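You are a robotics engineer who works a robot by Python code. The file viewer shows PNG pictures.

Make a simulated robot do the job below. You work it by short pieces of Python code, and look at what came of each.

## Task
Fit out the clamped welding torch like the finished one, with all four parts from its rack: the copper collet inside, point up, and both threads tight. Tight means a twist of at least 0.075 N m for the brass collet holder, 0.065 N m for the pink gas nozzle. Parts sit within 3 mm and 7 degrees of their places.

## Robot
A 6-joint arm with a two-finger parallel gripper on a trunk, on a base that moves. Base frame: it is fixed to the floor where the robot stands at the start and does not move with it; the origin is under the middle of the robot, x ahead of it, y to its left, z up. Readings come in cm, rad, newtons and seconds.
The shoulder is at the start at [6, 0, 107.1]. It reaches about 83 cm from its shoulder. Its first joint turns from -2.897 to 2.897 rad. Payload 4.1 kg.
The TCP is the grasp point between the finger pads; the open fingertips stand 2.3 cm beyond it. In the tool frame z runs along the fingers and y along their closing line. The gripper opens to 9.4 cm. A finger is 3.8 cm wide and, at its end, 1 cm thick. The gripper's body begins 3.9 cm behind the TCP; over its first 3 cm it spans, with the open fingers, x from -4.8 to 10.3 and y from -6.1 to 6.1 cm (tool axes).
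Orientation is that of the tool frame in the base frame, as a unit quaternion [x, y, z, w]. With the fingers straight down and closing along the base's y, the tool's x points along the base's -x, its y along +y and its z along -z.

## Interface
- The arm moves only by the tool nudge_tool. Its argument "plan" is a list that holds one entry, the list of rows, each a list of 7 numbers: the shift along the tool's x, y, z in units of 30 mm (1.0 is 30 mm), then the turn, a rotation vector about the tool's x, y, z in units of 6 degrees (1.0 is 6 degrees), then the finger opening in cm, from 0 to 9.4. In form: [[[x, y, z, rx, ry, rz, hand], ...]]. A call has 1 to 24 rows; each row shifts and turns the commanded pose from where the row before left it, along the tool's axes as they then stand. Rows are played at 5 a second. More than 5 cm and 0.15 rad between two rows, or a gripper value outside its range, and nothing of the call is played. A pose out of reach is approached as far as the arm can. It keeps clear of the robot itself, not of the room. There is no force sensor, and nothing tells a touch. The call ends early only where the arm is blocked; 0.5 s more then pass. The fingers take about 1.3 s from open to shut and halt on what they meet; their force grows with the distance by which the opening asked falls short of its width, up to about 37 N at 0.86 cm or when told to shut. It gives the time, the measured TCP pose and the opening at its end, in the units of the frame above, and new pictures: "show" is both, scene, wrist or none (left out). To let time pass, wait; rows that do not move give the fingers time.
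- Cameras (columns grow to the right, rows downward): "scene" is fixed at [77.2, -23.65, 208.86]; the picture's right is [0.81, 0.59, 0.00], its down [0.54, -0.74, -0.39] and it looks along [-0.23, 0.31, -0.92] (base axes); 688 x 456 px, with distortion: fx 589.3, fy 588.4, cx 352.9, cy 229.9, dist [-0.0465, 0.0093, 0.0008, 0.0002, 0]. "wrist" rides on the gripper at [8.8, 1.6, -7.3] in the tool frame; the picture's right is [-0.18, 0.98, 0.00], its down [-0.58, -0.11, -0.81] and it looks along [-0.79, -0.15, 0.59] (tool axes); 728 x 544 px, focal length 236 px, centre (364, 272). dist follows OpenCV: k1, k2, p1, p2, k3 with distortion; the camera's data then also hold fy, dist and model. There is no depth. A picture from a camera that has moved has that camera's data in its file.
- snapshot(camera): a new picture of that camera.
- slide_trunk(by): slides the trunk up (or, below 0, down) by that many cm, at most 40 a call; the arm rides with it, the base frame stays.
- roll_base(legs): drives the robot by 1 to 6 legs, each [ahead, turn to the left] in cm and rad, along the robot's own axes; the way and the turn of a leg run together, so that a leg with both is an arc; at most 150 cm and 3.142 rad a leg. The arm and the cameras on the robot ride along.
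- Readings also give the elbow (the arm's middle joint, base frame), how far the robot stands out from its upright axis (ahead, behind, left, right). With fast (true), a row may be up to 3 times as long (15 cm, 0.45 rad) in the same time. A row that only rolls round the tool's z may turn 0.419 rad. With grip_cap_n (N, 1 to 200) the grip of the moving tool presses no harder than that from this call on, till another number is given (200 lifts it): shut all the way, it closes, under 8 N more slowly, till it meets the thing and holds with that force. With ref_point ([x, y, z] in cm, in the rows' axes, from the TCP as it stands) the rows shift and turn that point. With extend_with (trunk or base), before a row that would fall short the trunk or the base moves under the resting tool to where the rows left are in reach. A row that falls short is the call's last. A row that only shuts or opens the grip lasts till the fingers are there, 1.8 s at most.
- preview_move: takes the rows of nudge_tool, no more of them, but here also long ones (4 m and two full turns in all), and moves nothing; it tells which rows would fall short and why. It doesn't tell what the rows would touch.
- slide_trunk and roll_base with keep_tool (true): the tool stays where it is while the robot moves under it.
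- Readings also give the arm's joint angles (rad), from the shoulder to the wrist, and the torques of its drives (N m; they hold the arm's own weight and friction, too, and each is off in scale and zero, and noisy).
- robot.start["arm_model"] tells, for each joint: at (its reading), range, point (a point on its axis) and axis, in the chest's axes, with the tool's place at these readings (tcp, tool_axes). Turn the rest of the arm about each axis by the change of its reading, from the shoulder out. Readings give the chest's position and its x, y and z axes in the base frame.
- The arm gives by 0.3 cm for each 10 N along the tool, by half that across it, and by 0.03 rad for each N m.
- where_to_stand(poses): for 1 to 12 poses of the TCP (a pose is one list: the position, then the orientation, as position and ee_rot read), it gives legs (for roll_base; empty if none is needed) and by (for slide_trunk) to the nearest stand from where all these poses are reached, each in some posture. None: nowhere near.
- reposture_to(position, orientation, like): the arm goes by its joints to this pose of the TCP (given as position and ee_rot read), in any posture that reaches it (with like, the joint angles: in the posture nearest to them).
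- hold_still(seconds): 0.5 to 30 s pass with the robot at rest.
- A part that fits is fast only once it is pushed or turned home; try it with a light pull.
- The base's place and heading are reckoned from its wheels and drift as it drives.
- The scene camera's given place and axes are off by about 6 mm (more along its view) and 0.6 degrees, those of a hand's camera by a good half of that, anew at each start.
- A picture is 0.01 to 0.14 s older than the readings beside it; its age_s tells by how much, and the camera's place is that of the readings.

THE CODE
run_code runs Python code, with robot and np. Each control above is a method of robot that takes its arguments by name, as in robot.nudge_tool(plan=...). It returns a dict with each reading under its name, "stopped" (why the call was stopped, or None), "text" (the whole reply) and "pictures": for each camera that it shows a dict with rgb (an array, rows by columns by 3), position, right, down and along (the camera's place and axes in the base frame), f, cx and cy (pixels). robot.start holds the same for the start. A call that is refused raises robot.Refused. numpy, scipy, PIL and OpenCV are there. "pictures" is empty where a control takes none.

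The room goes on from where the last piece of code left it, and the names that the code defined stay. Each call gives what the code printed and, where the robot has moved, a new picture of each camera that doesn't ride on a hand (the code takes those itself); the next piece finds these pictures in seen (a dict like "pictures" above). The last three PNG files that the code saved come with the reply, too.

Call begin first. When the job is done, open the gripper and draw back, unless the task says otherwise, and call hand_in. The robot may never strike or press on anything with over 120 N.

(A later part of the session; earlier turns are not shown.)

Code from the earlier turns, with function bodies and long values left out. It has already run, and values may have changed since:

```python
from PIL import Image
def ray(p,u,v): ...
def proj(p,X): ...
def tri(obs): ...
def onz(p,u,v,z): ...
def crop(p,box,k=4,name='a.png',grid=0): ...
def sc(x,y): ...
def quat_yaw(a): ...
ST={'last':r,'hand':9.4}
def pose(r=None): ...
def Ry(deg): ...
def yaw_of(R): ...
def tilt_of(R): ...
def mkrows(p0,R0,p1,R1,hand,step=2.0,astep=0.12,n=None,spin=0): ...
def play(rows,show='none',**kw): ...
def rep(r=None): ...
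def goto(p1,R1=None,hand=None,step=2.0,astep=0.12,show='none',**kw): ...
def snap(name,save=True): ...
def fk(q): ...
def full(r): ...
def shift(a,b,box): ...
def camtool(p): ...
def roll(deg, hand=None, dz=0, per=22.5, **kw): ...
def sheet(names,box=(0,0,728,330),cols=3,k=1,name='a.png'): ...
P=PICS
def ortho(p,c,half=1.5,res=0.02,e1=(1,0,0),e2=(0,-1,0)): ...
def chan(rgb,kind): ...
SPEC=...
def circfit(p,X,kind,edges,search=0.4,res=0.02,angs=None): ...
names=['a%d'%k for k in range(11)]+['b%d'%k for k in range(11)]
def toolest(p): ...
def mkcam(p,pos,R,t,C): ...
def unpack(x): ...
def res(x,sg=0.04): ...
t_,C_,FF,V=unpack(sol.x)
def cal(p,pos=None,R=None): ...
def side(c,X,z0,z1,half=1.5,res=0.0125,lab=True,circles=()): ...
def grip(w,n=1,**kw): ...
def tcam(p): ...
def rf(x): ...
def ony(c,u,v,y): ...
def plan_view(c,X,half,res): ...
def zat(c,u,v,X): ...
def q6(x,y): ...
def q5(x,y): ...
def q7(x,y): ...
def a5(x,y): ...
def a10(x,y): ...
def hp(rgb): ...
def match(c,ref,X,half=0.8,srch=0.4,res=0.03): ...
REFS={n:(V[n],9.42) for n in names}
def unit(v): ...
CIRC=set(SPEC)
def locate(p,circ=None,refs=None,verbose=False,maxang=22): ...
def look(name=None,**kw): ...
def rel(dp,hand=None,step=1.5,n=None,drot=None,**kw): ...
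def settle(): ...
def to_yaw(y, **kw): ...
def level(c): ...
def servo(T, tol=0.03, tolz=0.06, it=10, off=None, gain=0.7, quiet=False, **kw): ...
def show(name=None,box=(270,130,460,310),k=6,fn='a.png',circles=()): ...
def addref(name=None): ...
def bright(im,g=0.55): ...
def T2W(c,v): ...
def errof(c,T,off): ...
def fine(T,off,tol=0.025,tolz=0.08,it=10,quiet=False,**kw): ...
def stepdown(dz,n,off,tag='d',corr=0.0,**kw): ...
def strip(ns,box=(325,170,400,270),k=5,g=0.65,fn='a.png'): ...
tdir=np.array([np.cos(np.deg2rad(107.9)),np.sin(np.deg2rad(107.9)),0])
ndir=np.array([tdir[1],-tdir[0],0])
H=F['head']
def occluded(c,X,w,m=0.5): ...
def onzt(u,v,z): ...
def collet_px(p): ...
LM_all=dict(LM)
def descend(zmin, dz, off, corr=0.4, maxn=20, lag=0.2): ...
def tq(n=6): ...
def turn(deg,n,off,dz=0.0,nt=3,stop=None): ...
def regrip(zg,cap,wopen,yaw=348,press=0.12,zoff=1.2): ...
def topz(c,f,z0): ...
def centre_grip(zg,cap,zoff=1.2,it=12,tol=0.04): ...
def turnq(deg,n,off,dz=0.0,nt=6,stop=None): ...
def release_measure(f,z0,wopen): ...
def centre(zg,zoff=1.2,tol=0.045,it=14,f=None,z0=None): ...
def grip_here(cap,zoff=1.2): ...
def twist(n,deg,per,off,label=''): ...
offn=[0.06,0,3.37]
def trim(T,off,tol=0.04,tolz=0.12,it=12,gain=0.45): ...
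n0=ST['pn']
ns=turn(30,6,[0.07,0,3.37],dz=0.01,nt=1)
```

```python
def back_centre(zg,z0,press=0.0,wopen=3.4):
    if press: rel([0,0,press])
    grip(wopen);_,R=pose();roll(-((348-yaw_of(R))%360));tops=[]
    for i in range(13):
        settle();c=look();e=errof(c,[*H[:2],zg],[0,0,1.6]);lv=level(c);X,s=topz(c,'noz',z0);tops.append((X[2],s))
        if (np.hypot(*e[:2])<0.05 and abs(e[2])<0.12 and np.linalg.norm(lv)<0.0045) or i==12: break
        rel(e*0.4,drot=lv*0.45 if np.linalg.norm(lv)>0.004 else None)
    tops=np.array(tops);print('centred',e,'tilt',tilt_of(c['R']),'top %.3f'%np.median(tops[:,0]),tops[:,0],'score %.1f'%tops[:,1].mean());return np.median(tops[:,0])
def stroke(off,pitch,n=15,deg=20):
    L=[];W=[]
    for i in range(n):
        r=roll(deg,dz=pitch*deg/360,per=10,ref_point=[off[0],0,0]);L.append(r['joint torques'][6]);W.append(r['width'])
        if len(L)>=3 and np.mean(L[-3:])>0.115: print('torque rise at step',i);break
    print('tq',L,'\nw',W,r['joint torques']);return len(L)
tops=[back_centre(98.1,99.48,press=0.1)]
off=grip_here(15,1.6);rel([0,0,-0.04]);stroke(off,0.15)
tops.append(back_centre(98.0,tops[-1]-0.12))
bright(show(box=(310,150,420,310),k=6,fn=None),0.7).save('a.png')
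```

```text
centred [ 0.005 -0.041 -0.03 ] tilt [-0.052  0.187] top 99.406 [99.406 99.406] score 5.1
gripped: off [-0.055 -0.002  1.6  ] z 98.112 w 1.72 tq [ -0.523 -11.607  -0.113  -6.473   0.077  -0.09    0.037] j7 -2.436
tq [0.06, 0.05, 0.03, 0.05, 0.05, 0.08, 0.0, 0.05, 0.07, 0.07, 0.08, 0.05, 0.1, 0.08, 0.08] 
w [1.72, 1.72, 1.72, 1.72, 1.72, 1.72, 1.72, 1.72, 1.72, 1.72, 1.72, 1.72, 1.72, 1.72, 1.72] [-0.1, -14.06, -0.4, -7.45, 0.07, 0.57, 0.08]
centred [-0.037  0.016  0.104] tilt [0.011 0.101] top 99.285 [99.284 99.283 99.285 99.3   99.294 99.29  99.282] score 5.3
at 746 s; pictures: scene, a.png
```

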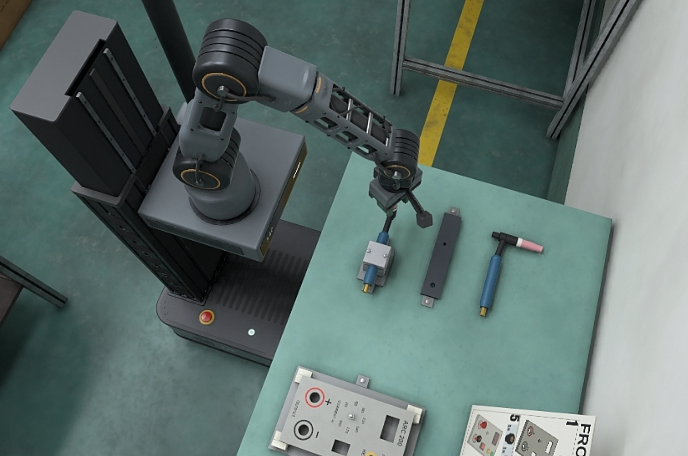

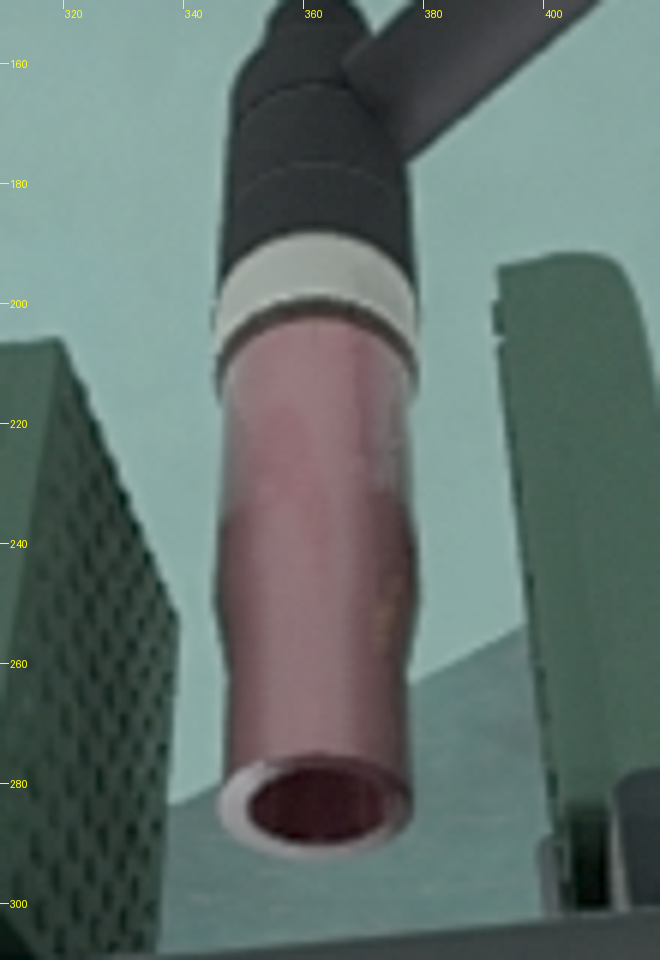

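```python
for k in range(2):
    off=grip_here(15,1.6);rel([0,0,-0.08]);n=stroke(off,0.17)
    tops.append(back_centre(tops[-1]-0.12-1.33,tops[-1]-0.12*n/15))
    if n<15 or tops[-2]-tops[-1]<0.09: break
print(tops)
bright(show(box=(310,150,420,310),k=6,fn=None),0.7).save('a.png')
```

```text
gripped: off [-0.027  0.006  1.6  ] z 97.876 w 1.77 tq [ -0.477 -10.59   -0.19   -5.293   0.073  -0.057   0.017] j7 -2.44
tq [0.05, 0.09, 0.09, 0.03, 0.07, 0.04, -0.04, 0.03, 0.07, 0.07, 0.05, 0.03, 0.09, 0.02, 0.04] 
w [1.77, 1.77, 1.77, 1.77, 1.77, 1.77, 1.77, 1.77, 1.77, 1.77, 1.77, 1.77, 1.77, 1.77, 1.77] [-0.46, -12.13, -0.04, -5.78, -0.01, 0.54, 0.04]
centred [-0.002  0.017  0.02 ] tilt [0.068 0.036] top 99.172 [99.175 99.171 99.17  99.173 99.174 99.173 99.17  99.171] score 5.3
gripped: off [0.007 0.002 1.6  ] z 97.791 w 1.75 tq [ -0.503 -10.523  -0.123  -5.4     0.057  -0.003   0.03 ] j7 -2.428
tq [0.05, 0.07, 0.06, -0.02, 0.07, 0.08, 0.05, 0.11, 0.09, 0.05, 0.01, 0.03, -0.01, 0.13, 0.09] 
w [1.75, 1.75, 1.75, 1.75, 1.75, 1.75, 1.75, 1.75, 1.75, 1.75, 1.75, 1.75, 1.75, 1.75, 1.74] [-0.67, -12.65, -0.24, -6.04, 0.0, 0.13, 0.09]
centred [ 0.013 -0.015 -0.031] tilt [-0.24   0.077] top 99.053 [99.051 99.063 99.053] score 4.9
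[np.float64(99.40577108003677), np.float64(99.28508996342109), np.float64(99.17207826154015), np.float64(99.05349058499206)]
at 796 s; pictures: scene, a.png
```

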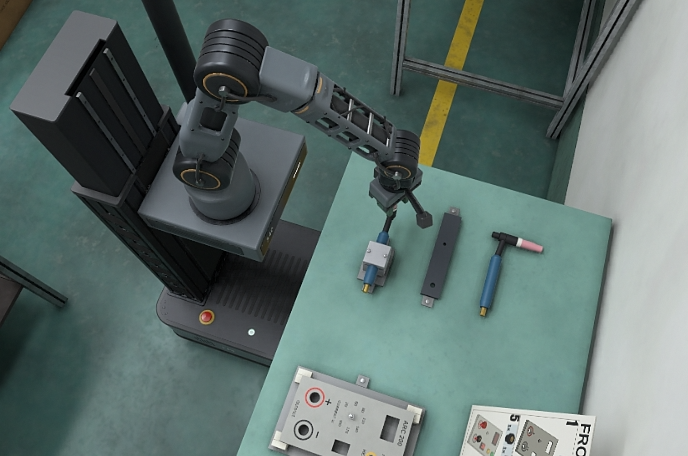

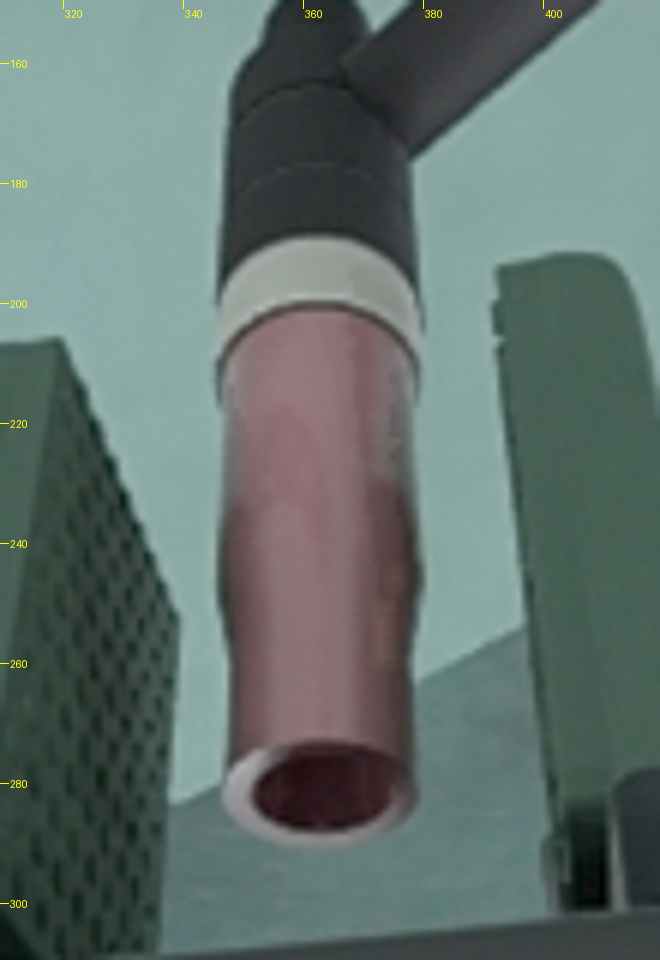

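```python
off=grip_here(15,1.6);rel([0,0,-0.04])
twist(12,4,2,off,'15N');twist(12,1,0.5,off,'15N');print('rest',[float(tq(1)[6]) for i in range(6)])
```

```text
gripped: off [-0.038  0.002  1.6  ] z 97.751 w 1.7 tq [ -0.443 -10.603  -0.253  -5.417   0.08    0.003   0.04 ] j7 -2.438
15N deg 4 per 2 [0.18, 0.18, 0.13, 0.19, 0.17, 0.18, 0.19, 0.2, 0.18, 0.17, 0.24, 0.22] mean 0.186 +- 0.007 w 1.67 1.7 dt 0.64 j7 -1.611 [-0.15, -9.52, -0.24, -4.67, 0.34, -0.12]
15N deg 1 per 0.5 [0.18, 0.24, 0.19, 0.22, 0.24, 0.23, 0.2, 0.2, 0.16, 0.19, 0.19, 0.18] mean 0.202 +- 0.007 w 1.7 1.73 dt 0.59 j7 -1.393 [-0.25, -9.8, -0.25, -3.88, 0.19, 0.53]
rest [0.14, 0.12, 0.14, 0.06, 0.1, 0.05]
at 817 s; pictures: scene
```

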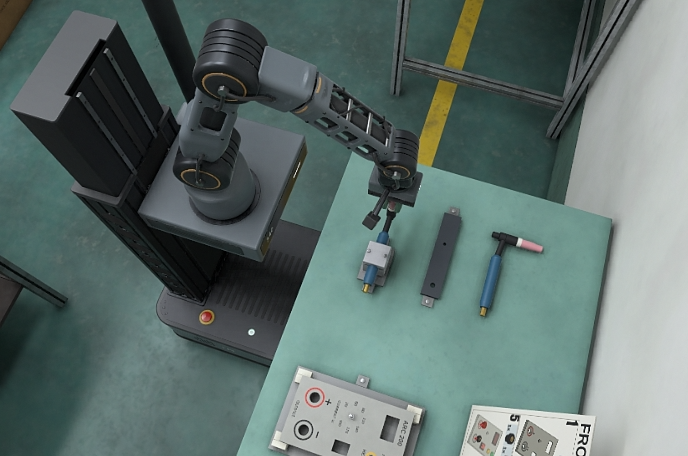

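```python
c=look();z0=c['tcp'][2]
rel([0,0,0.25]);T=tq(2);c=look();print('pull: rise %.3f'%(c['tcp'][2]-z0),T)
rel([0,0,-0.15]);grip(3.4)
_,R=pose();roll(-((348-yaw_of(R))%360));settle();c=look();print('top',topz(c,'noz',99.05),c['tcp'])
grip(9.4);rel([0,0,5.5],step=0.8);settle();rep()
obs=[];ims=[]
for y in [348,288,228,138]:
    to_yaw(y);settle();c=look();Xc,uv,s=circfit(c,[*H[:2],99.05],*SPEC['noz']);obs.append((c,*uv));print(y,Xc,s,c['n'])
print('nozzle top',tri(obs),'head axis',H)
# side view from a distance, camera low
goto([*H[:2],104],138);to_yaw(108);R=Ry(108);tg=H-R@np.array([-9.0,0,0])*(1)
print(tg)
```

```text
pull: rise -0.001 [ -0.585 -12.475  -0.135  -7.18    0.125   0.015   0.085]
top (array([52.01 , 24.116, 99.061]), np.float64(5.57195520401001)) [51.906 24.071 97.835]
t 824.4 pos [ 51.98  24.08 103.08] yaw 347.9 tilt [-0.228  0.024] w 9.39 j7 -2.438 tq [-0.24, -9.91, -0.14, -6.1, 0.03, -0.03, 0.03] chest z 107.06
348 [51.968 24.092 99.05 ] 7.713962554931641 6
288 [52.076 24.284 99.05 ] 6.936410427093506 4
228 [52.028 24.115 99.05 ] 7.224857330322266 17
138 [52.003 24.071 99.05 ] 6.959007263183594 14
nozzle top (array([52.018, 24.114, 99.124]), array([0.043, 0.111, 0.04 , 0.046])) head axis [52.002 24.097 94.075]
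[49.221 32.657 94.075]
at 832 s; pictures: scene
```

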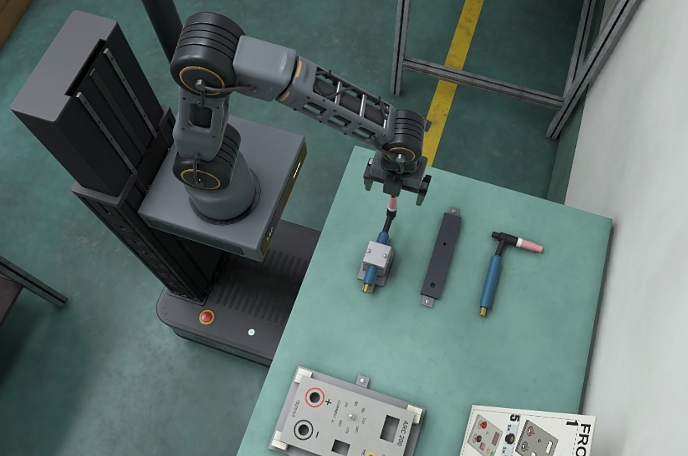

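```python
goto([64.5,33.5,104],108);goto([64.5,33.5,95],108,step=1);settle();c=look('final',circ=[]);print(c['n'],c['tcp'])
a=side(c,H,87.5,100.5,half=2,res=0.015)
# the finished torch, rectified in the plane of its axis, at the same scale
ax=ndir;Xf=np.array([77.9,37.3,86.0])
f=ortho(V['a1'],Xf,6.5,0.015,e1=-tdir,e2=-ndir)
n=f.shape[0];f=(255*(f/255.)**0.7).astype(np.uint8)[:,n//2-200:n//2+200]
h=min(a.shape[0],f.shape[0]);Image.fromarray(np.hstack([a[:h],f[:h]])).save('a.png')
Image.fromarray(P['final']['rgb']).resize((1456,1088),Image.BICUBIC).save('b.png')
```

```text
1 [64.672 33.459 95.139]
at 836 s; pictures: scene, a.png, b.png
```

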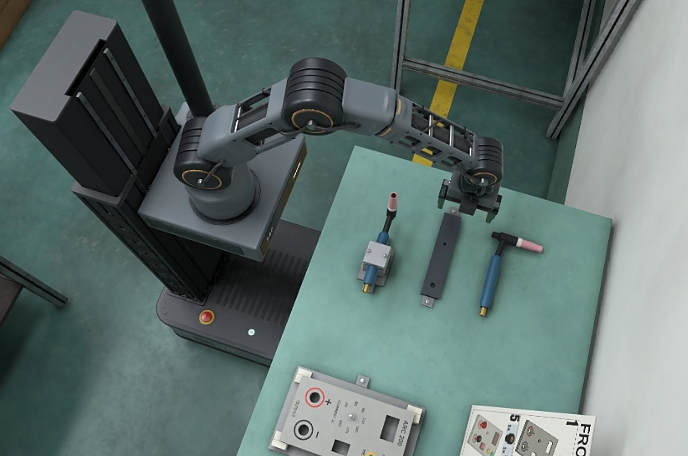

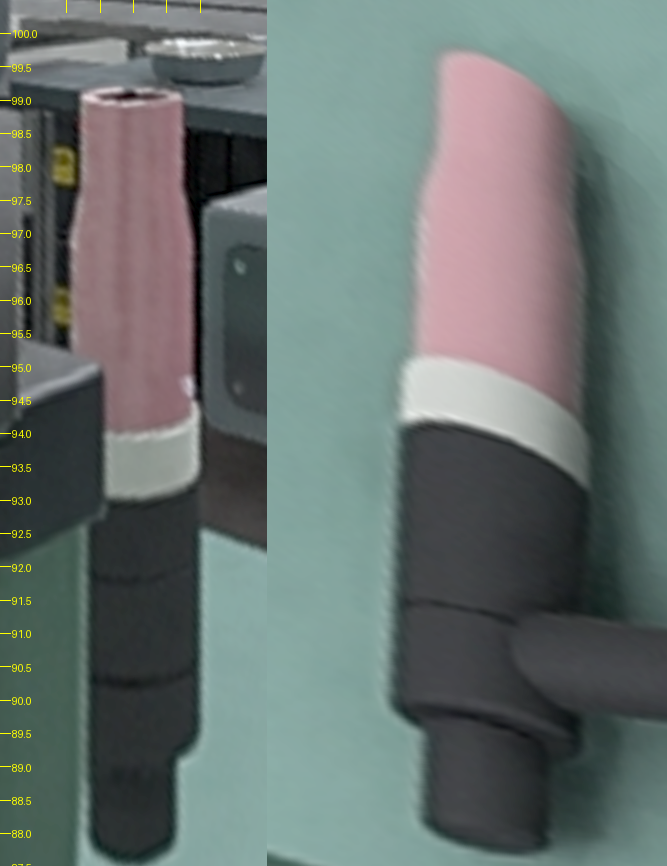

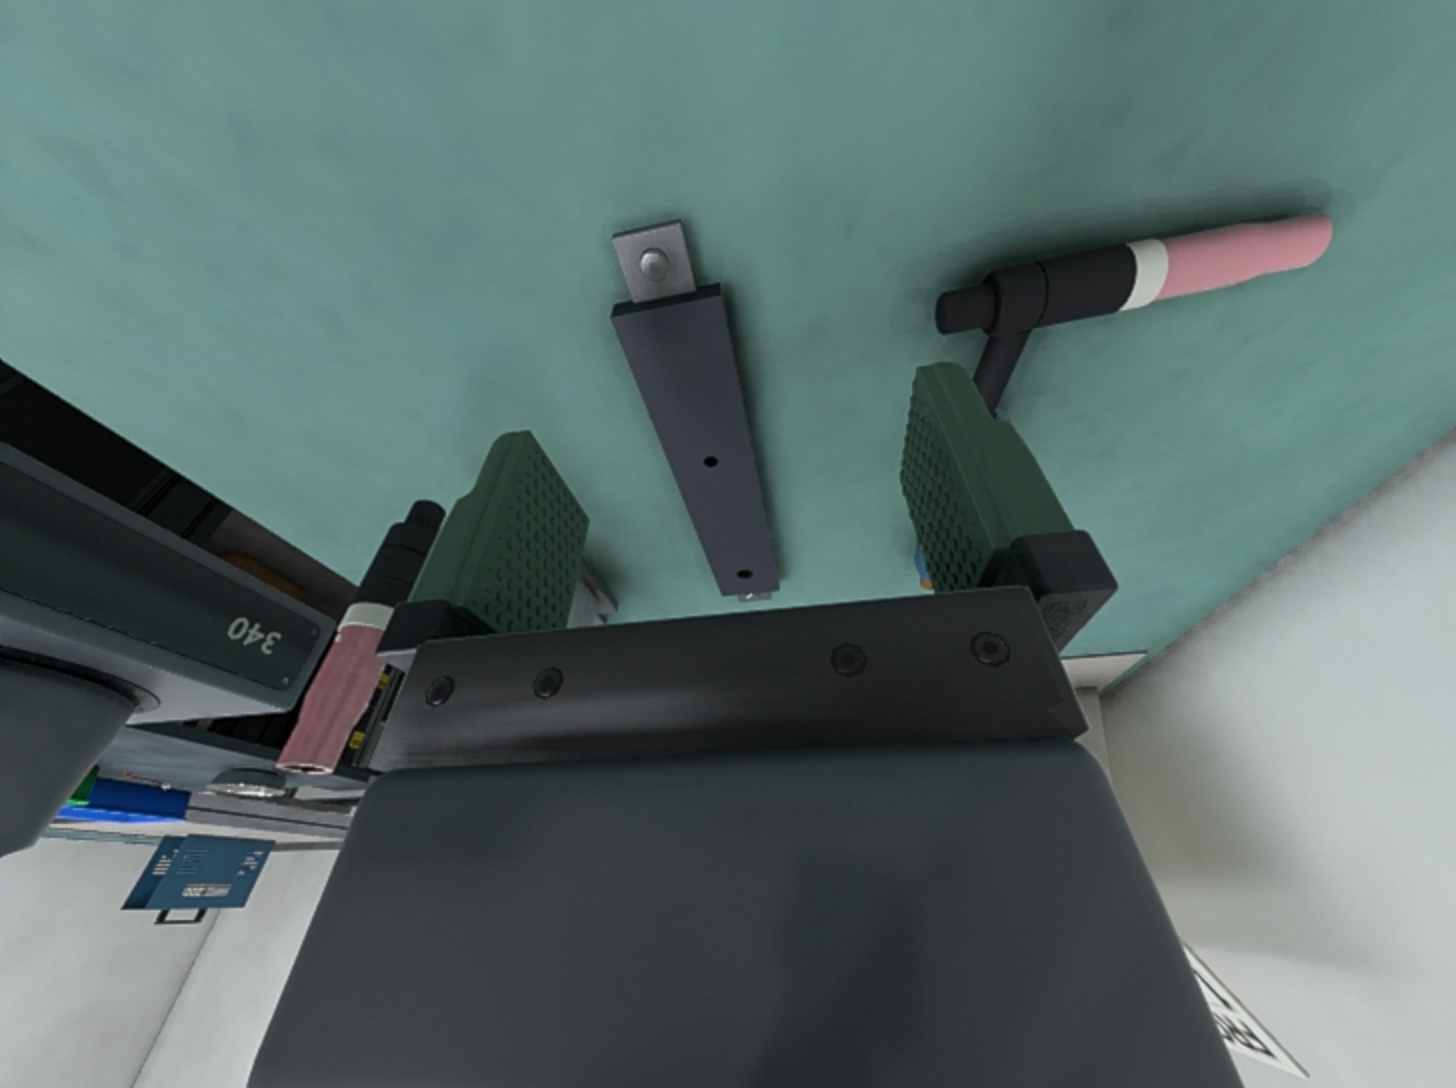

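```python
goto([64.5,33.5,114],108);to_yaw(198);goto([55,8,120],198);robot.hold_still(seconds=2);settle();rep()
p=robot.snapshot(camera='scene')['pictures']['scene'];crop(p,(340,170,560,340),5,'a.png')
```

```text
t 846.3 pos [ 54.93   8.15 120.23] yaw 197.9 tilt [-0.113 -0.018] w 9.39 j7 -0.265 tq [-0.33, -8.12, 0.06, -6.93, 0.05, 0.02, 0.05] chest z 107.06
at 846 s; pictures: scene, a.png
```

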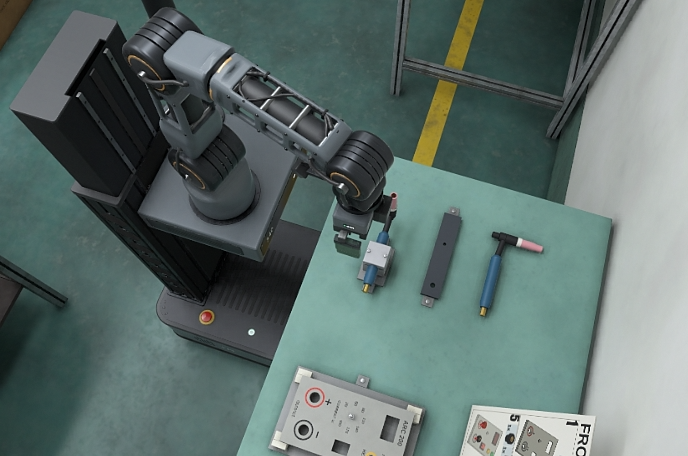

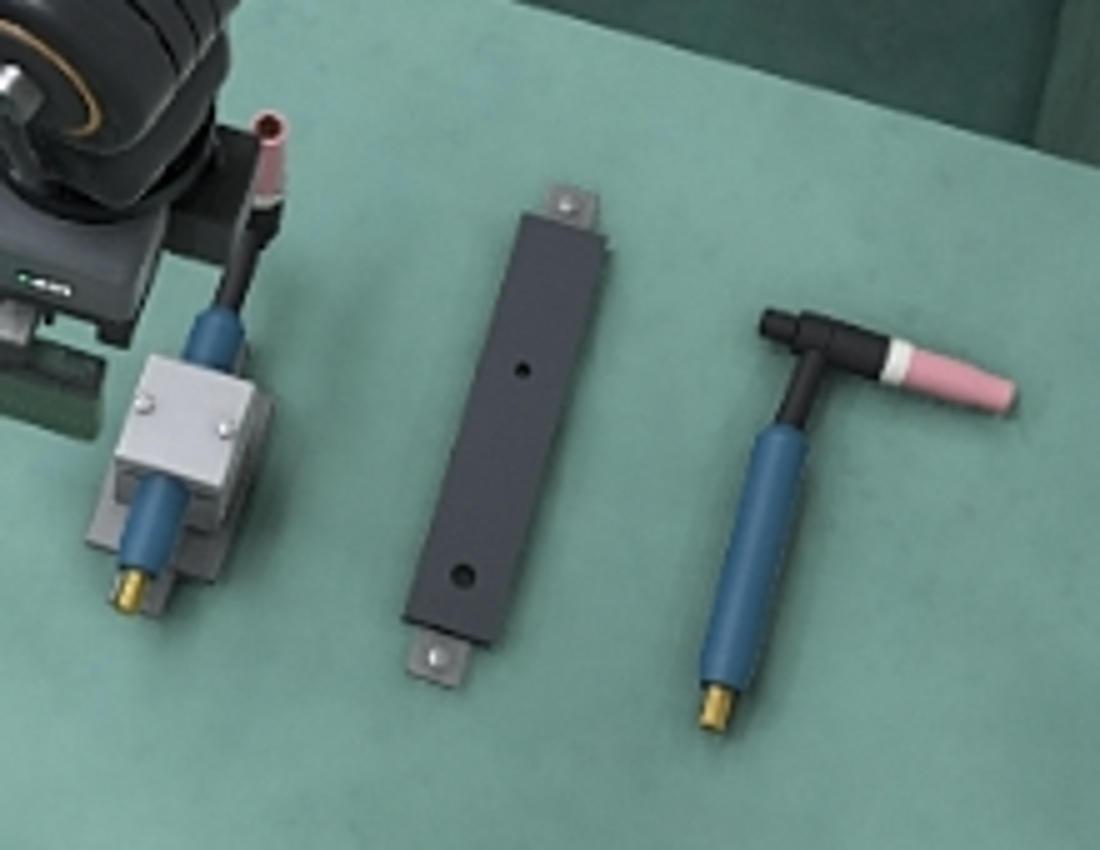

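Request:
hand_in()

```text
Handed in.
```

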